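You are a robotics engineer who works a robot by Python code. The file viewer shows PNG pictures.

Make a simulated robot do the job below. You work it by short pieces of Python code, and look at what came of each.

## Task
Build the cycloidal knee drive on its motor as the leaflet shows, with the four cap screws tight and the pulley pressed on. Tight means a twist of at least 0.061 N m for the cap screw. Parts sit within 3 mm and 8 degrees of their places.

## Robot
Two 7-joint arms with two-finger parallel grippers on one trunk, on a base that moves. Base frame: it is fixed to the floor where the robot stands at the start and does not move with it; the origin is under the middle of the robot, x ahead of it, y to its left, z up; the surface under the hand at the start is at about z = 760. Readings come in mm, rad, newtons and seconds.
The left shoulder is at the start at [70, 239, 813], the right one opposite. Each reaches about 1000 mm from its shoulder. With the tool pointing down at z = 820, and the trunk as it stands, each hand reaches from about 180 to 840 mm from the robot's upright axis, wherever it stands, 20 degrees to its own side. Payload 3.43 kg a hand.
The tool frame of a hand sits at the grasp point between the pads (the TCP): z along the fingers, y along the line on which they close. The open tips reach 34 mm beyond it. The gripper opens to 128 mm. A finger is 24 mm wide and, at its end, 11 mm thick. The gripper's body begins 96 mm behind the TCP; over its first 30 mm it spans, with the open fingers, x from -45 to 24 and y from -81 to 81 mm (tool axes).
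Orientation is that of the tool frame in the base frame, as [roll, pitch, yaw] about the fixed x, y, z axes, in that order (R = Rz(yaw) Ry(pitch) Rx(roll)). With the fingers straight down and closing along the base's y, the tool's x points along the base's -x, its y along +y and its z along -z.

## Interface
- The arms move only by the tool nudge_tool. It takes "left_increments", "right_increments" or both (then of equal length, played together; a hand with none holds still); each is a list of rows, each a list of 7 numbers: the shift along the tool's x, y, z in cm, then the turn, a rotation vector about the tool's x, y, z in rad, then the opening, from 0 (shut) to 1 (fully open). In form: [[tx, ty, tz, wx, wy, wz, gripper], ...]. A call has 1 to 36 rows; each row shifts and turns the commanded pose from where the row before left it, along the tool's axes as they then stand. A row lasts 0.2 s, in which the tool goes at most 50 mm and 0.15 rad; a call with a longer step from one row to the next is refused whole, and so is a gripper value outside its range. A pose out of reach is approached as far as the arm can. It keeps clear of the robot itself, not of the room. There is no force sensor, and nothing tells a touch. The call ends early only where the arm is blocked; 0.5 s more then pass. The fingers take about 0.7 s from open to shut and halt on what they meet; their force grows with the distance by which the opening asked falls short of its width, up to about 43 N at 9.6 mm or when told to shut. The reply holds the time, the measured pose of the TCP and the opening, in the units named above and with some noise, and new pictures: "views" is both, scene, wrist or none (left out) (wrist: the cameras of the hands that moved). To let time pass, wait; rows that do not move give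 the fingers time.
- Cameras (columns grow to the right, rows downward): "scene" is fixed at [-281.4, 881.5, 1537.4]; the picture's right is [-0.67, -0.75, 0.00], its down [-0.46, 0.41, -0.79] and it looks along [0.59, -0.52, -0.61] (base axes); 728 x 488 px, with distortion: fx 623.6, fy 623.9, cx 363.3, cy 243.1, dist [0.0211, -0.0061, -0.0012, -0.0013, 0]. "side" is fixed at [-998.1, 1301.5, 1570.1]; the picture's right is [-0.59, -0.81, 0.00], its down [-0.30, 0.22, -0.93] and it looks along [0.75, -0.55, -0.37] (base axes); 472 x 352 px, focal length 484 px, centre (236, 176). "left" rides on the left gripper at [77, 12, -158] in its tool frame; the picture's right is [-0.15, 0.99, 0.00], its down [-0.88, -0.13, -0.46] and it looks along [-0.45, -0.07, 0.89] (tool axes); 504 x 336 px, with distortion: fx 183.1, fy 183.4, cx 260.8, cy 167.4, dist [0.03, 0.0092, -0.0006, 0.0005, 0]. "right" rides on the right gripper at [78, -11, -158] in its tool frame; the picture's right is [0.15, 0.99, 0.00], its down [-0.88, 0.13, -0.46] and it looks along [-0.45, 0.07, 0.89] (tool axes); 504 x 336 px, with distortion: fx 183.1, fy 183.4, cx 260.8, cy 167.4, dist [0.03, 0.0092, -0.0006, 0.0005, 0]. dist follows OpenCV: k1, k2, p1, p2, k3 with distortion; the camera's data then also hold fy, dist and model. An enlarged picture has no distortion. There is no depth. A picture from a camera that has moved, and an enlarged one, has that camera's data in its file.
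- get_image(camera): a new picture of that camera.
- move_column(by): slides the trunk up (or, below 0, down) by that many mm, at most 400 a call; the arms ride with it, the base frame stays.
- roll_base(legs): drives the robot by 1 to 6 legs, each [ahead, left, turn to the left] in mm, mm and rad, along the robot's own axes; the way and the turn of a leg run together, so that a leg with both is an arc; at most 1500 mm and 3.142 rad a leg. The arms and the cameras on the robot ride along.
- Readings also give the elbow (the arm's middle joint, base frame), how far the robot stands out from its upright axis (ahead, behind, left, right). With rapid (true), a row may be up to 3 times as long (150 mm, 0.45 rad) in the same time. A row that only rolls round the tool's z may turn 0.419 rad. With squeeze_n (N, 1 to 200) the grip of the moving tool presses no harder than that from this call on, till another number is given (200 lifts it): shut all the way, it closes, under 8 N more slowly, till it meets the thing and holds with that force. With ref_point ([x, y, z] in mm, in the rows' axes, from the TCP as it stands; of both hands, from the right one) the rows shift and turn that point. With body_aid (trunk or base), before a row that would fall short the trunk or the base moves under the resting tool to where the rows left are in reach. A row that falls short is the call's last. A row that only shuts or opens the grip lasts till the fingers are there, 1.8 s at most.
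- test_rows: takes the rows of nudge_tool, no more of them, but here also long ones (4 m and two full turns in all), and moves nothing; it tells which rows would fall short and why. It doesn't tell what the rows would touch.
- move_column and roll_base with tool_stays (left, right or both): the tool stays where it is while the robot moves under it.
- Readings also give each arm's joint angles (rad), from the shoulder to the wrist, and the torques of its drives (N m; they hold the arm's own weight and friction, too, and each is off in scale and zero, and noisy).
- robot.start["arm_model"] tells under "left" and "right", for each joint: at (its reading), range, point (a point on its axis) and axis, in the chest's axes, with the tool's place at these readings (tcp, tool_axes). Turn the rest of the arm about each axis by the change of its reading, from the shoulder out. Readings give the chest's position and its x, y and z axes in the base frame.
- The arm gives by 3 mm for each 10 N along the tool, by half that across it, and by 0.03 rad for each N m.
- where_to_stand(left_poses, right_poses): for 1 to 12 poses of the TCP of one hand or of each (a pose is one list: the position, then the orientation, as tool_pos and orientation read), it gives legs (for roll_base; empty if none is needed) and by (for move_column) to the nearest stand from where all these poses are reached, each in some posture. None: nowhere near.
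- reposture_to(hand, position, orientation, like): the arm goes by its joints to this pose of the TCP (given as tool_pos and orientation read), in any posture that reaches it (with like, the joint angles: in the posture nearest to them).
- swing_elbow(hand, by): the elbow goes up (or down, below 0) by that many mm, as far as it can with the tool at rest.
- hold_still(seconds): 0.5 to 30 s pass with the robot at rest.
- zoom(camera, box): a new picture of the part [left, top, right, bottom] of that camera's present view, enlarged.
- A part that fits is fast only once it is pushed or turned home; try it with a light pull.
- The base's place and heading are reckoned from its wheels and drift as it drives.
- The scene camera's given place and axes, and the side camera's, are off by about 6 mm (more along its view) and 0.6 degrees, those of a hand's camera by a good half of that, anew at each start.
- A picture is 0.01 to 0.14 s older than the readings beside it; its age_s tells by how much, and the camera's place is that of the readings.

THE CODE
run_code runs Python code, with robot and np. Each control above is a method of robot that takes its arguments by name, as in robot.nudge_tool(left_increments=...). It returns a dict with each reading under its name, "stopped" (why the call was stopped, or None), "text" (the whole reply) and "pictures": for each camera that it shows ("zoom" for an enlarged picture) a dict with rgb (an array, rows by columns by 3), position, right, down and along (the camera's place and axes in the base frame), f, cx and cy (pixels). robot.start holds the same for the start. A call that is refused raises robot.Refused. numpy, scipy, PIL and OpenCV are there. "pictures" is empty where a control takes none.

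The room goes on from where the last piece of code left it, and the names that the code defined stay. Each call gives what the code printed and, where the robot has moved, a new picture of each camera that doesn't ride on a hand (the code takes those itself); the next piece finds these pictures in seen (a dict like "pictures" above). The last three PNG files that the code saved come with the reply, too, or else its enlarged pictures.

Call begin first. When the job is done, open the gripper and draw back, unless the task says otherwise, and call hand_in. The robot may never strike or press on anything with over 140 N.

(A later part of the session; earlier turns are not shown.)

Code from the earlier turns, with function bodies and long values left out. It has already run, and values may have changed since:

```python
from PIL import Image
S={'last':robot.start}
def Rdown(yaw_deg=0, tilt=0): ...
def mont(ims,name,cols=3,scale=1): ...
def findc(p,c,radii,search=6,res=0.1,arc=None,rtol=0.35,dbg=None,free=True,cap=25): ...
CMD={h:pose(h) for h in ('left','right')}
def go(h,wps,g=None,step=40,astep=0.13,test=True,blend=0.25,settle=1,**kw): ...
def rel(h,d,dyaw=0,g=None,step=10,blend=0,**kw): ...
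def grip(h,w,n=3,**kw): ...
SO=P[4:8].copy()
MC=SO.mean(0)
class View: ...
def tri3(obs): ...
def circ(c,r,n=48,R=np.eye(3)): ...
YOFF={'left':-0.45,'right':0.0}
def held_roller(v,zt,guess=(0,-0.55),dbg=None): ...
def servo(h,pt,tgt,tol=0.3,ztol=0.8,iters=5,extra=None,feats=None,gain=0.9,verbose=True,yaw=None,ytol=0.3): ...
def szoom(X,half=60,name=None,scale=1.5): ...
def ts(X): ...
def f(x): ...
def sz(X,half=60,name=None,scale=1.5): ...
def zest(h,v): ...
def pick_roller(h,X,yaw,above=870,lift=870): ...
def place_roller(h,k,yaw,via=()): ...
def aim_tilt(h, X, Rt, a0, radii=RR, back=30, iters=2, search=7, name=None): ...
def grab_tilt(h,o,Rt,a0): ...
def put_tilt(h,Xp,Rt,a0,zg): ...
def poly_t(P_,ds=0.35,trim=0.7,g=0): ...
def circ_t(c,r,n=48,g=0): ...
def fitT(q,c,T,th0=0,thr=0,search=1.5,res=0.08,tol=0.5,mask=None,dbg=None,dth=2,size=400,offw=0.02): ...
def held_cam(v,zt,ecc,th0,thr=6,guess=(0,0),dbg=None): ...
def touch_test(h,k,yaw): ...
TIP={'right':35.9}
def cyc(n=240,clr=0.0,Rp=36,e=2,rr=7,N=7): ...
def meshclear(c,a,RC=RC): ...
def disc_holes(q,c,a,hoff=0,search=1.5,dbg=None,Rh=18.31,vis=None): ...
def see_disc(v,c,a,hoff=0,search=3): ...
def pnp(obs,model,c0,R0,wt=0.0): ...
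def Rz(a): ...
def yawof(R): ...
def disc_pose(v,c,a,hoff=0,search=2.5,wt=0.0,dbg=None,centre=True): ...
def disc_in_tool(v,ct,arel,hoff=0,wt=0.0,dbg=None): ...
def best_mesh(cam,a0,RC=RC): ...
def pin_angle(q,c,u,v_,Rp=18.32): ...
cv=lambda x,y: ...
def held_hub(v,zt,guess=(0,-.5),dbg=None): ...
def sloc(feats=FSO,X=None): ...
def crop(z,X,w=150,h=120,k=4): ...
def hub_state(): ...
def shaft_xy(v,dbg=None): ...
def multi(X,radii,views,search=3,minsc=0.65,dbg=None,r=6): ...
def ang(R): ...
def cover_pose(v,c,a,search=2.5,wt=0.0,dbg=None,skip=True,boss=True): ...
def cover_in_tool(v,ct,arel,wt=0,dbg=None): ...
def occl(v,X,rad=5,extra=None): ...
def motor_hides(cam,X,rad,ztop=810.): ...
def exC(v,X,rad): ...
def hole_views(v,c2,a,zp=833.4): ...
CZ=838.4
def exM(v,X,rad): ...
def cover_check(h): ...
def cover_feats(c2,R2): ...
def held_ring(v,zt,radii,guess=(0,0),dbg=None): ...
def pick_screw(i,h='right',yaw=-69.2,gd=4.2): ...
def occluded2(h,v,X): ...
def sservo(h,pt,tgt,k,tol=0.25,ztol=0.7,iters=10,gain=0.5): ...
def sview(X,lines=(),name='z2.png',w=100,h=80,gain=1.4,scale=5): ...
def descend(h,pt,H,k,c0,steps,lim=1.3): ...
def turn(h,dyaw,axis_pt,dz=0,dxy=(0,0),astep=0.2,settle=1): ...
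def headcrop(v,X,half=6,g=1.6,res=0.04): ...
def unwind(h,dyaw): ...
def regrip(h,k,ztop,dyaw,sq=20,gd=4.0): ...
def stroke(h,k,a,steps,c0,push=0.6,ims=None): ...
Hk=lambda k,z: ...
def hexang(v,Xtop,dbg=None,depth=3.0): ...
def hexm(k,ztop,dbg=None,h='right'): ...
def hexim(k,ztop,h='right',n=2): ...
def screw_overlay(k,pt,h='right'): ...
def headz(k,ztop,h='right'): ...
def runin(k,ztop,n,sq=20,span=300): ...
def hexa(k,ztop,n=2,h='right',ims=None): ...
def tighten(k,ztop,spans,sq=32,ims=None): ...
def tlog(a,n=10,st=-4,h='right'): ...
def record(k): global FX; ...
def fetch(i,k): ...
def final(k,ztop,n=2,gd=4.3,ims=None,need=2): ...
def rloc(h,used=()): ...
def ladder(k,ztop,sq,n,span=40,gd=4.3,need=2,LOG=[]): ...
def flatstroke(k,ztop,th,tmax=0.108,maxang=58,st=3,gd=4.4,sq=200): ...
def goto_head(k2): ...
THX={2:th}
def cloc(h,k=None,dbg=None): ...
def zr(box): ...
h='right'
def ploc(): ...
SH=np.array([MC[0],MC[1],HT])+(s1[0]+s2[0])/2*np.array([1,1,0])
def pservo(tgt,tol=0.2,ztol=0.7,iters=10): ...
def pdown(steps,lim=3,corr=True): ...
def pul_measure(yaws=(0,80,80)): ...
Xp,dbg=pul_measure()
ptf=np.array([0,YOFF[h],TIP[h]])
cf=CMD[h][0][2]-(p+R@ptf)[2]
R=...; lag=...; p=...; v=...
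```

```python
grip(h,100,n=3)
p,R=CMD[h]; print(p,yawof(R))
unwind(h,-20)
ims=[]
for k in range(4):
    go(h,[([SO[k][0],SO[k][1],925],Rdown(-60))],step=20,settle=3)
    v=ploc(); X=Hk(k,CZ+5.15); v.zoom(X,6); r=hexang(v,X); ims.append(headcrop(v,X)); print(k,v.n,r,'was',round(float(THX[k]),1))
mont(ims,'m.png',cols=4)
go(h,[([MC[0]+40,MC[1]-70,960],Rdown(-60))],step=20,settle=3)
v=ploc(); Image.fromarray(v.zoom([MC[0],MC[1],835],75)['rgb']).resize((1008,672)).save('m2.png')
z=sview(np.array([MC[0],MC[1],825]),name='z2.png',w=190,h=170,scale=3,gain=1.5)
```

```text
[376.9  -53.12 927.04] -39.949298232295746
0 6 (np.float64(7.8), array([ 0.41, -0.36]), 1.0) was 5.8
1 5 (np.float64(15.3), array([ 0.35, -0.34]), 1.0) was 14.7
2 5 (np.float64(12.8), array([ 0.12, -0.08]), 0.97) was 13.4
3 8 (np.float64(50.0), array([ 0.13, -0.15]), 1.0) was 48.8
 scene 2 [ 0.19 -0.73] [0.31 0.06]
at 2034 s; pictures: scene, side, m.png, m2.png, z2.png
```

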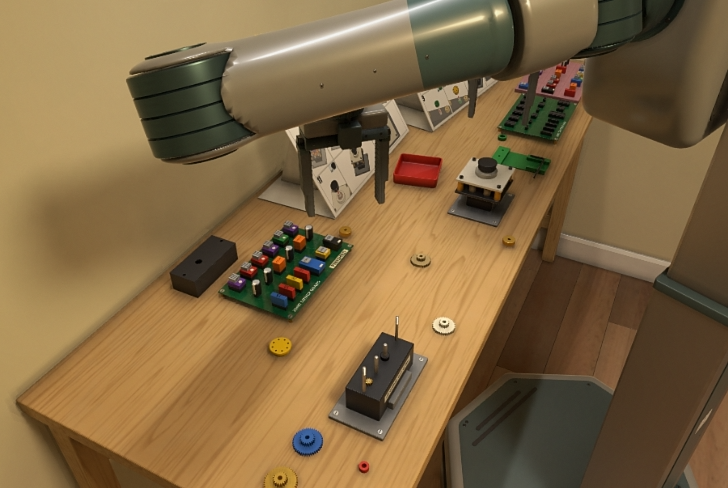

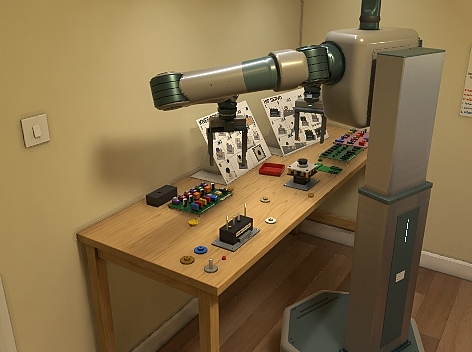

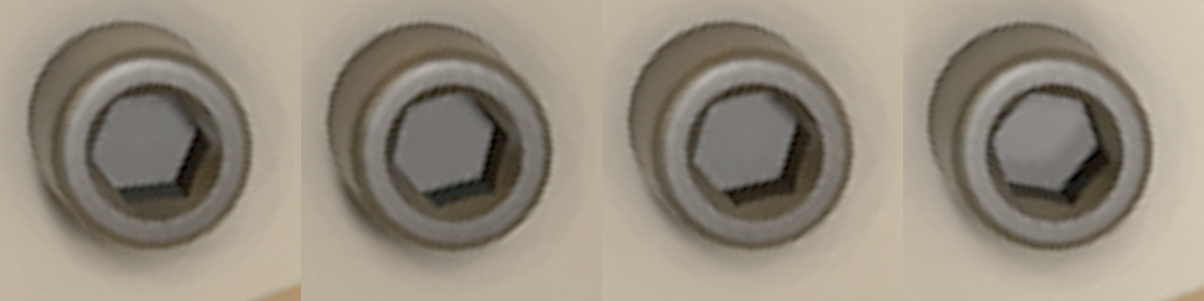

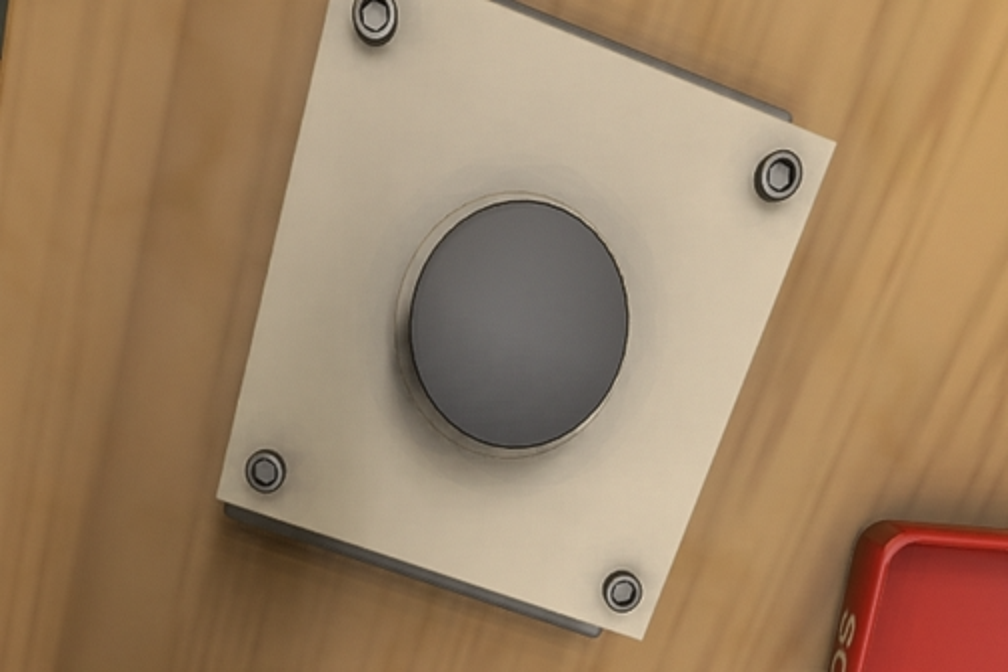

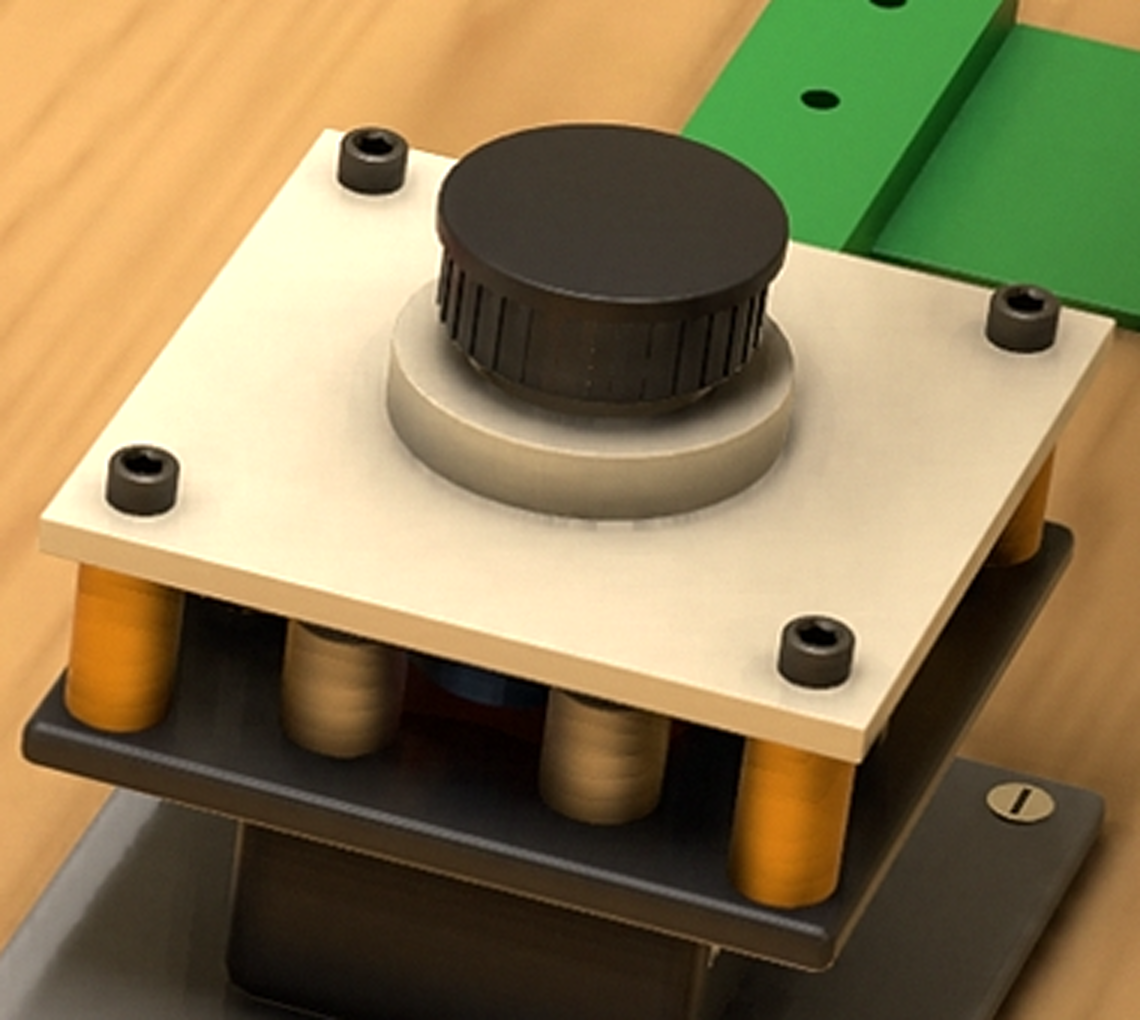

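```python
go(h,[([400,-200,1010],Rdown(-40)),([380,-300,1010],Rdown(-20))],g=1.0,step=25,settle=2)
grip('left',128,n=3)
robot.hold_still(seconds=2)
now=robot.get_image(camera='side')['pictures']['side']['rgb']; st=robot.start['pictures']
sc=robot.get_image(camera='scene')['pictures']['scene']['rgb']
Image.fromarray(np.vstack([st['scene']['rgb'],sc])).save('m.png')
z=sview(np.array([MC[0],MC[1],825]),name='z2.png',w=190,h=170,scale=2,gain=1.5)
print(S['last']['left_grip_width'], S['last']['right_grip_width'], S['last']['left_tool_pos'], S['last']['right_tool_pos'])
```

```text
scene 2 [ 0.22 -0.6 ] [0.29 0.  ]
128.0 127.7 [378.7, 331.2, 969.8] [381.0, -300.3, 1008.8]
at 2039 s; pictures: scene, side, m.png, z2.png
```

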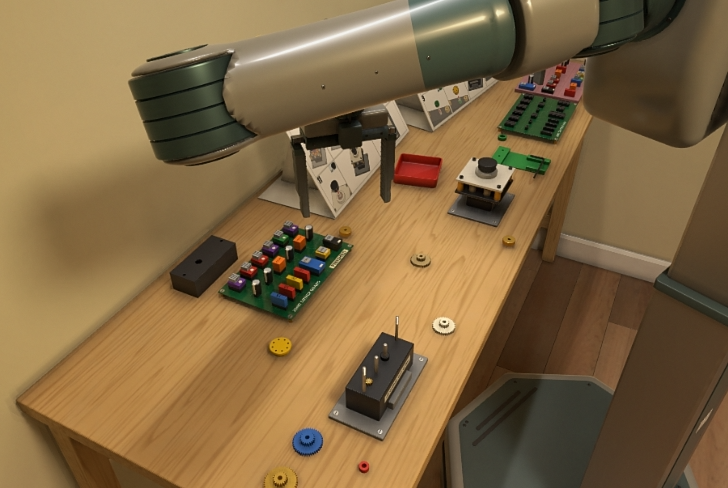

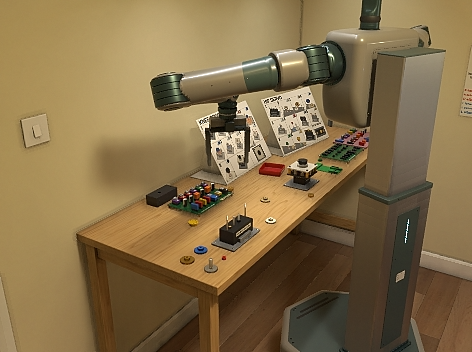

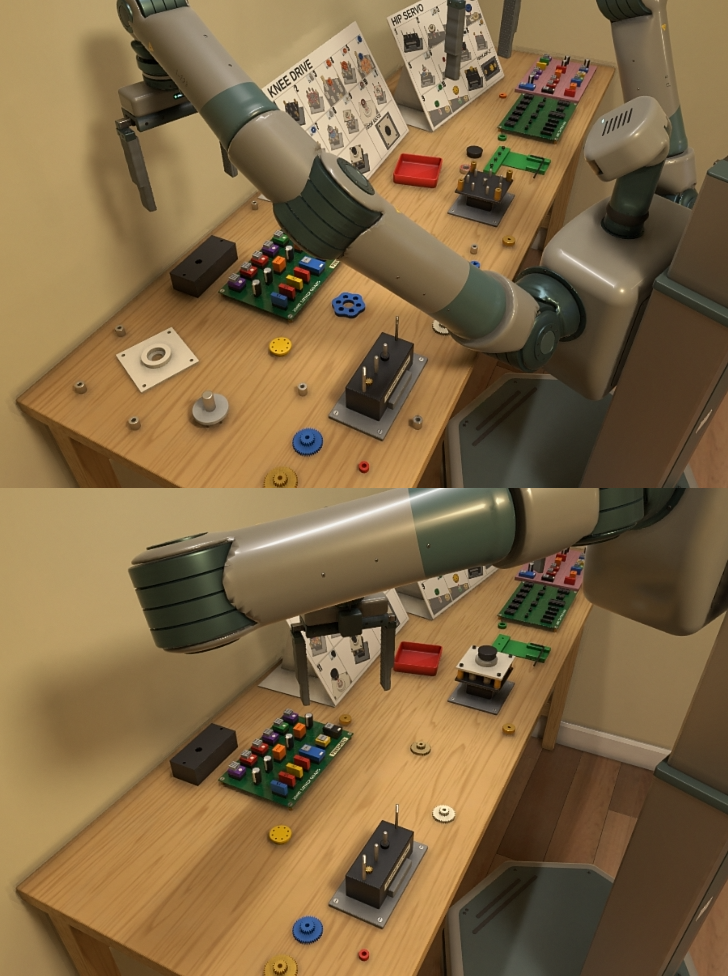

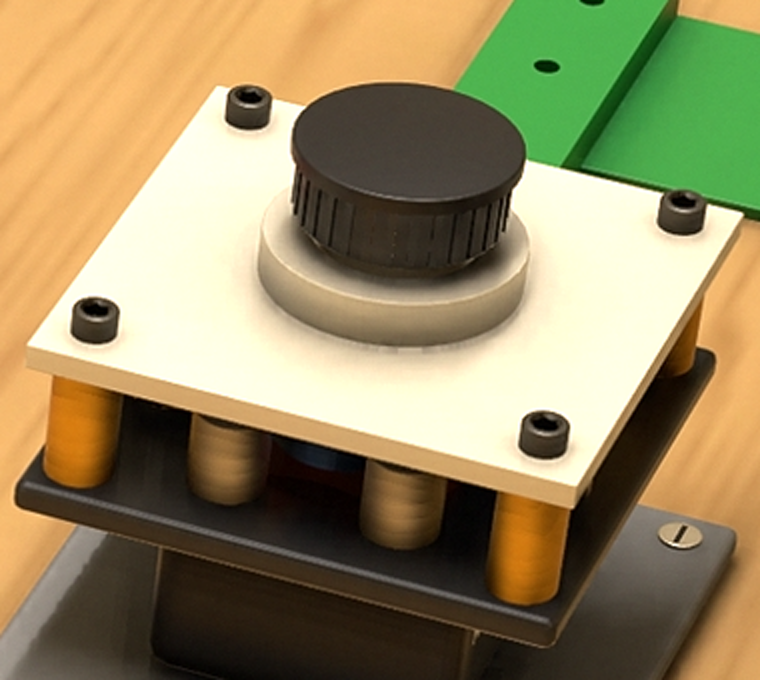

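Request:
hand_in()

```text
Handed in.
```

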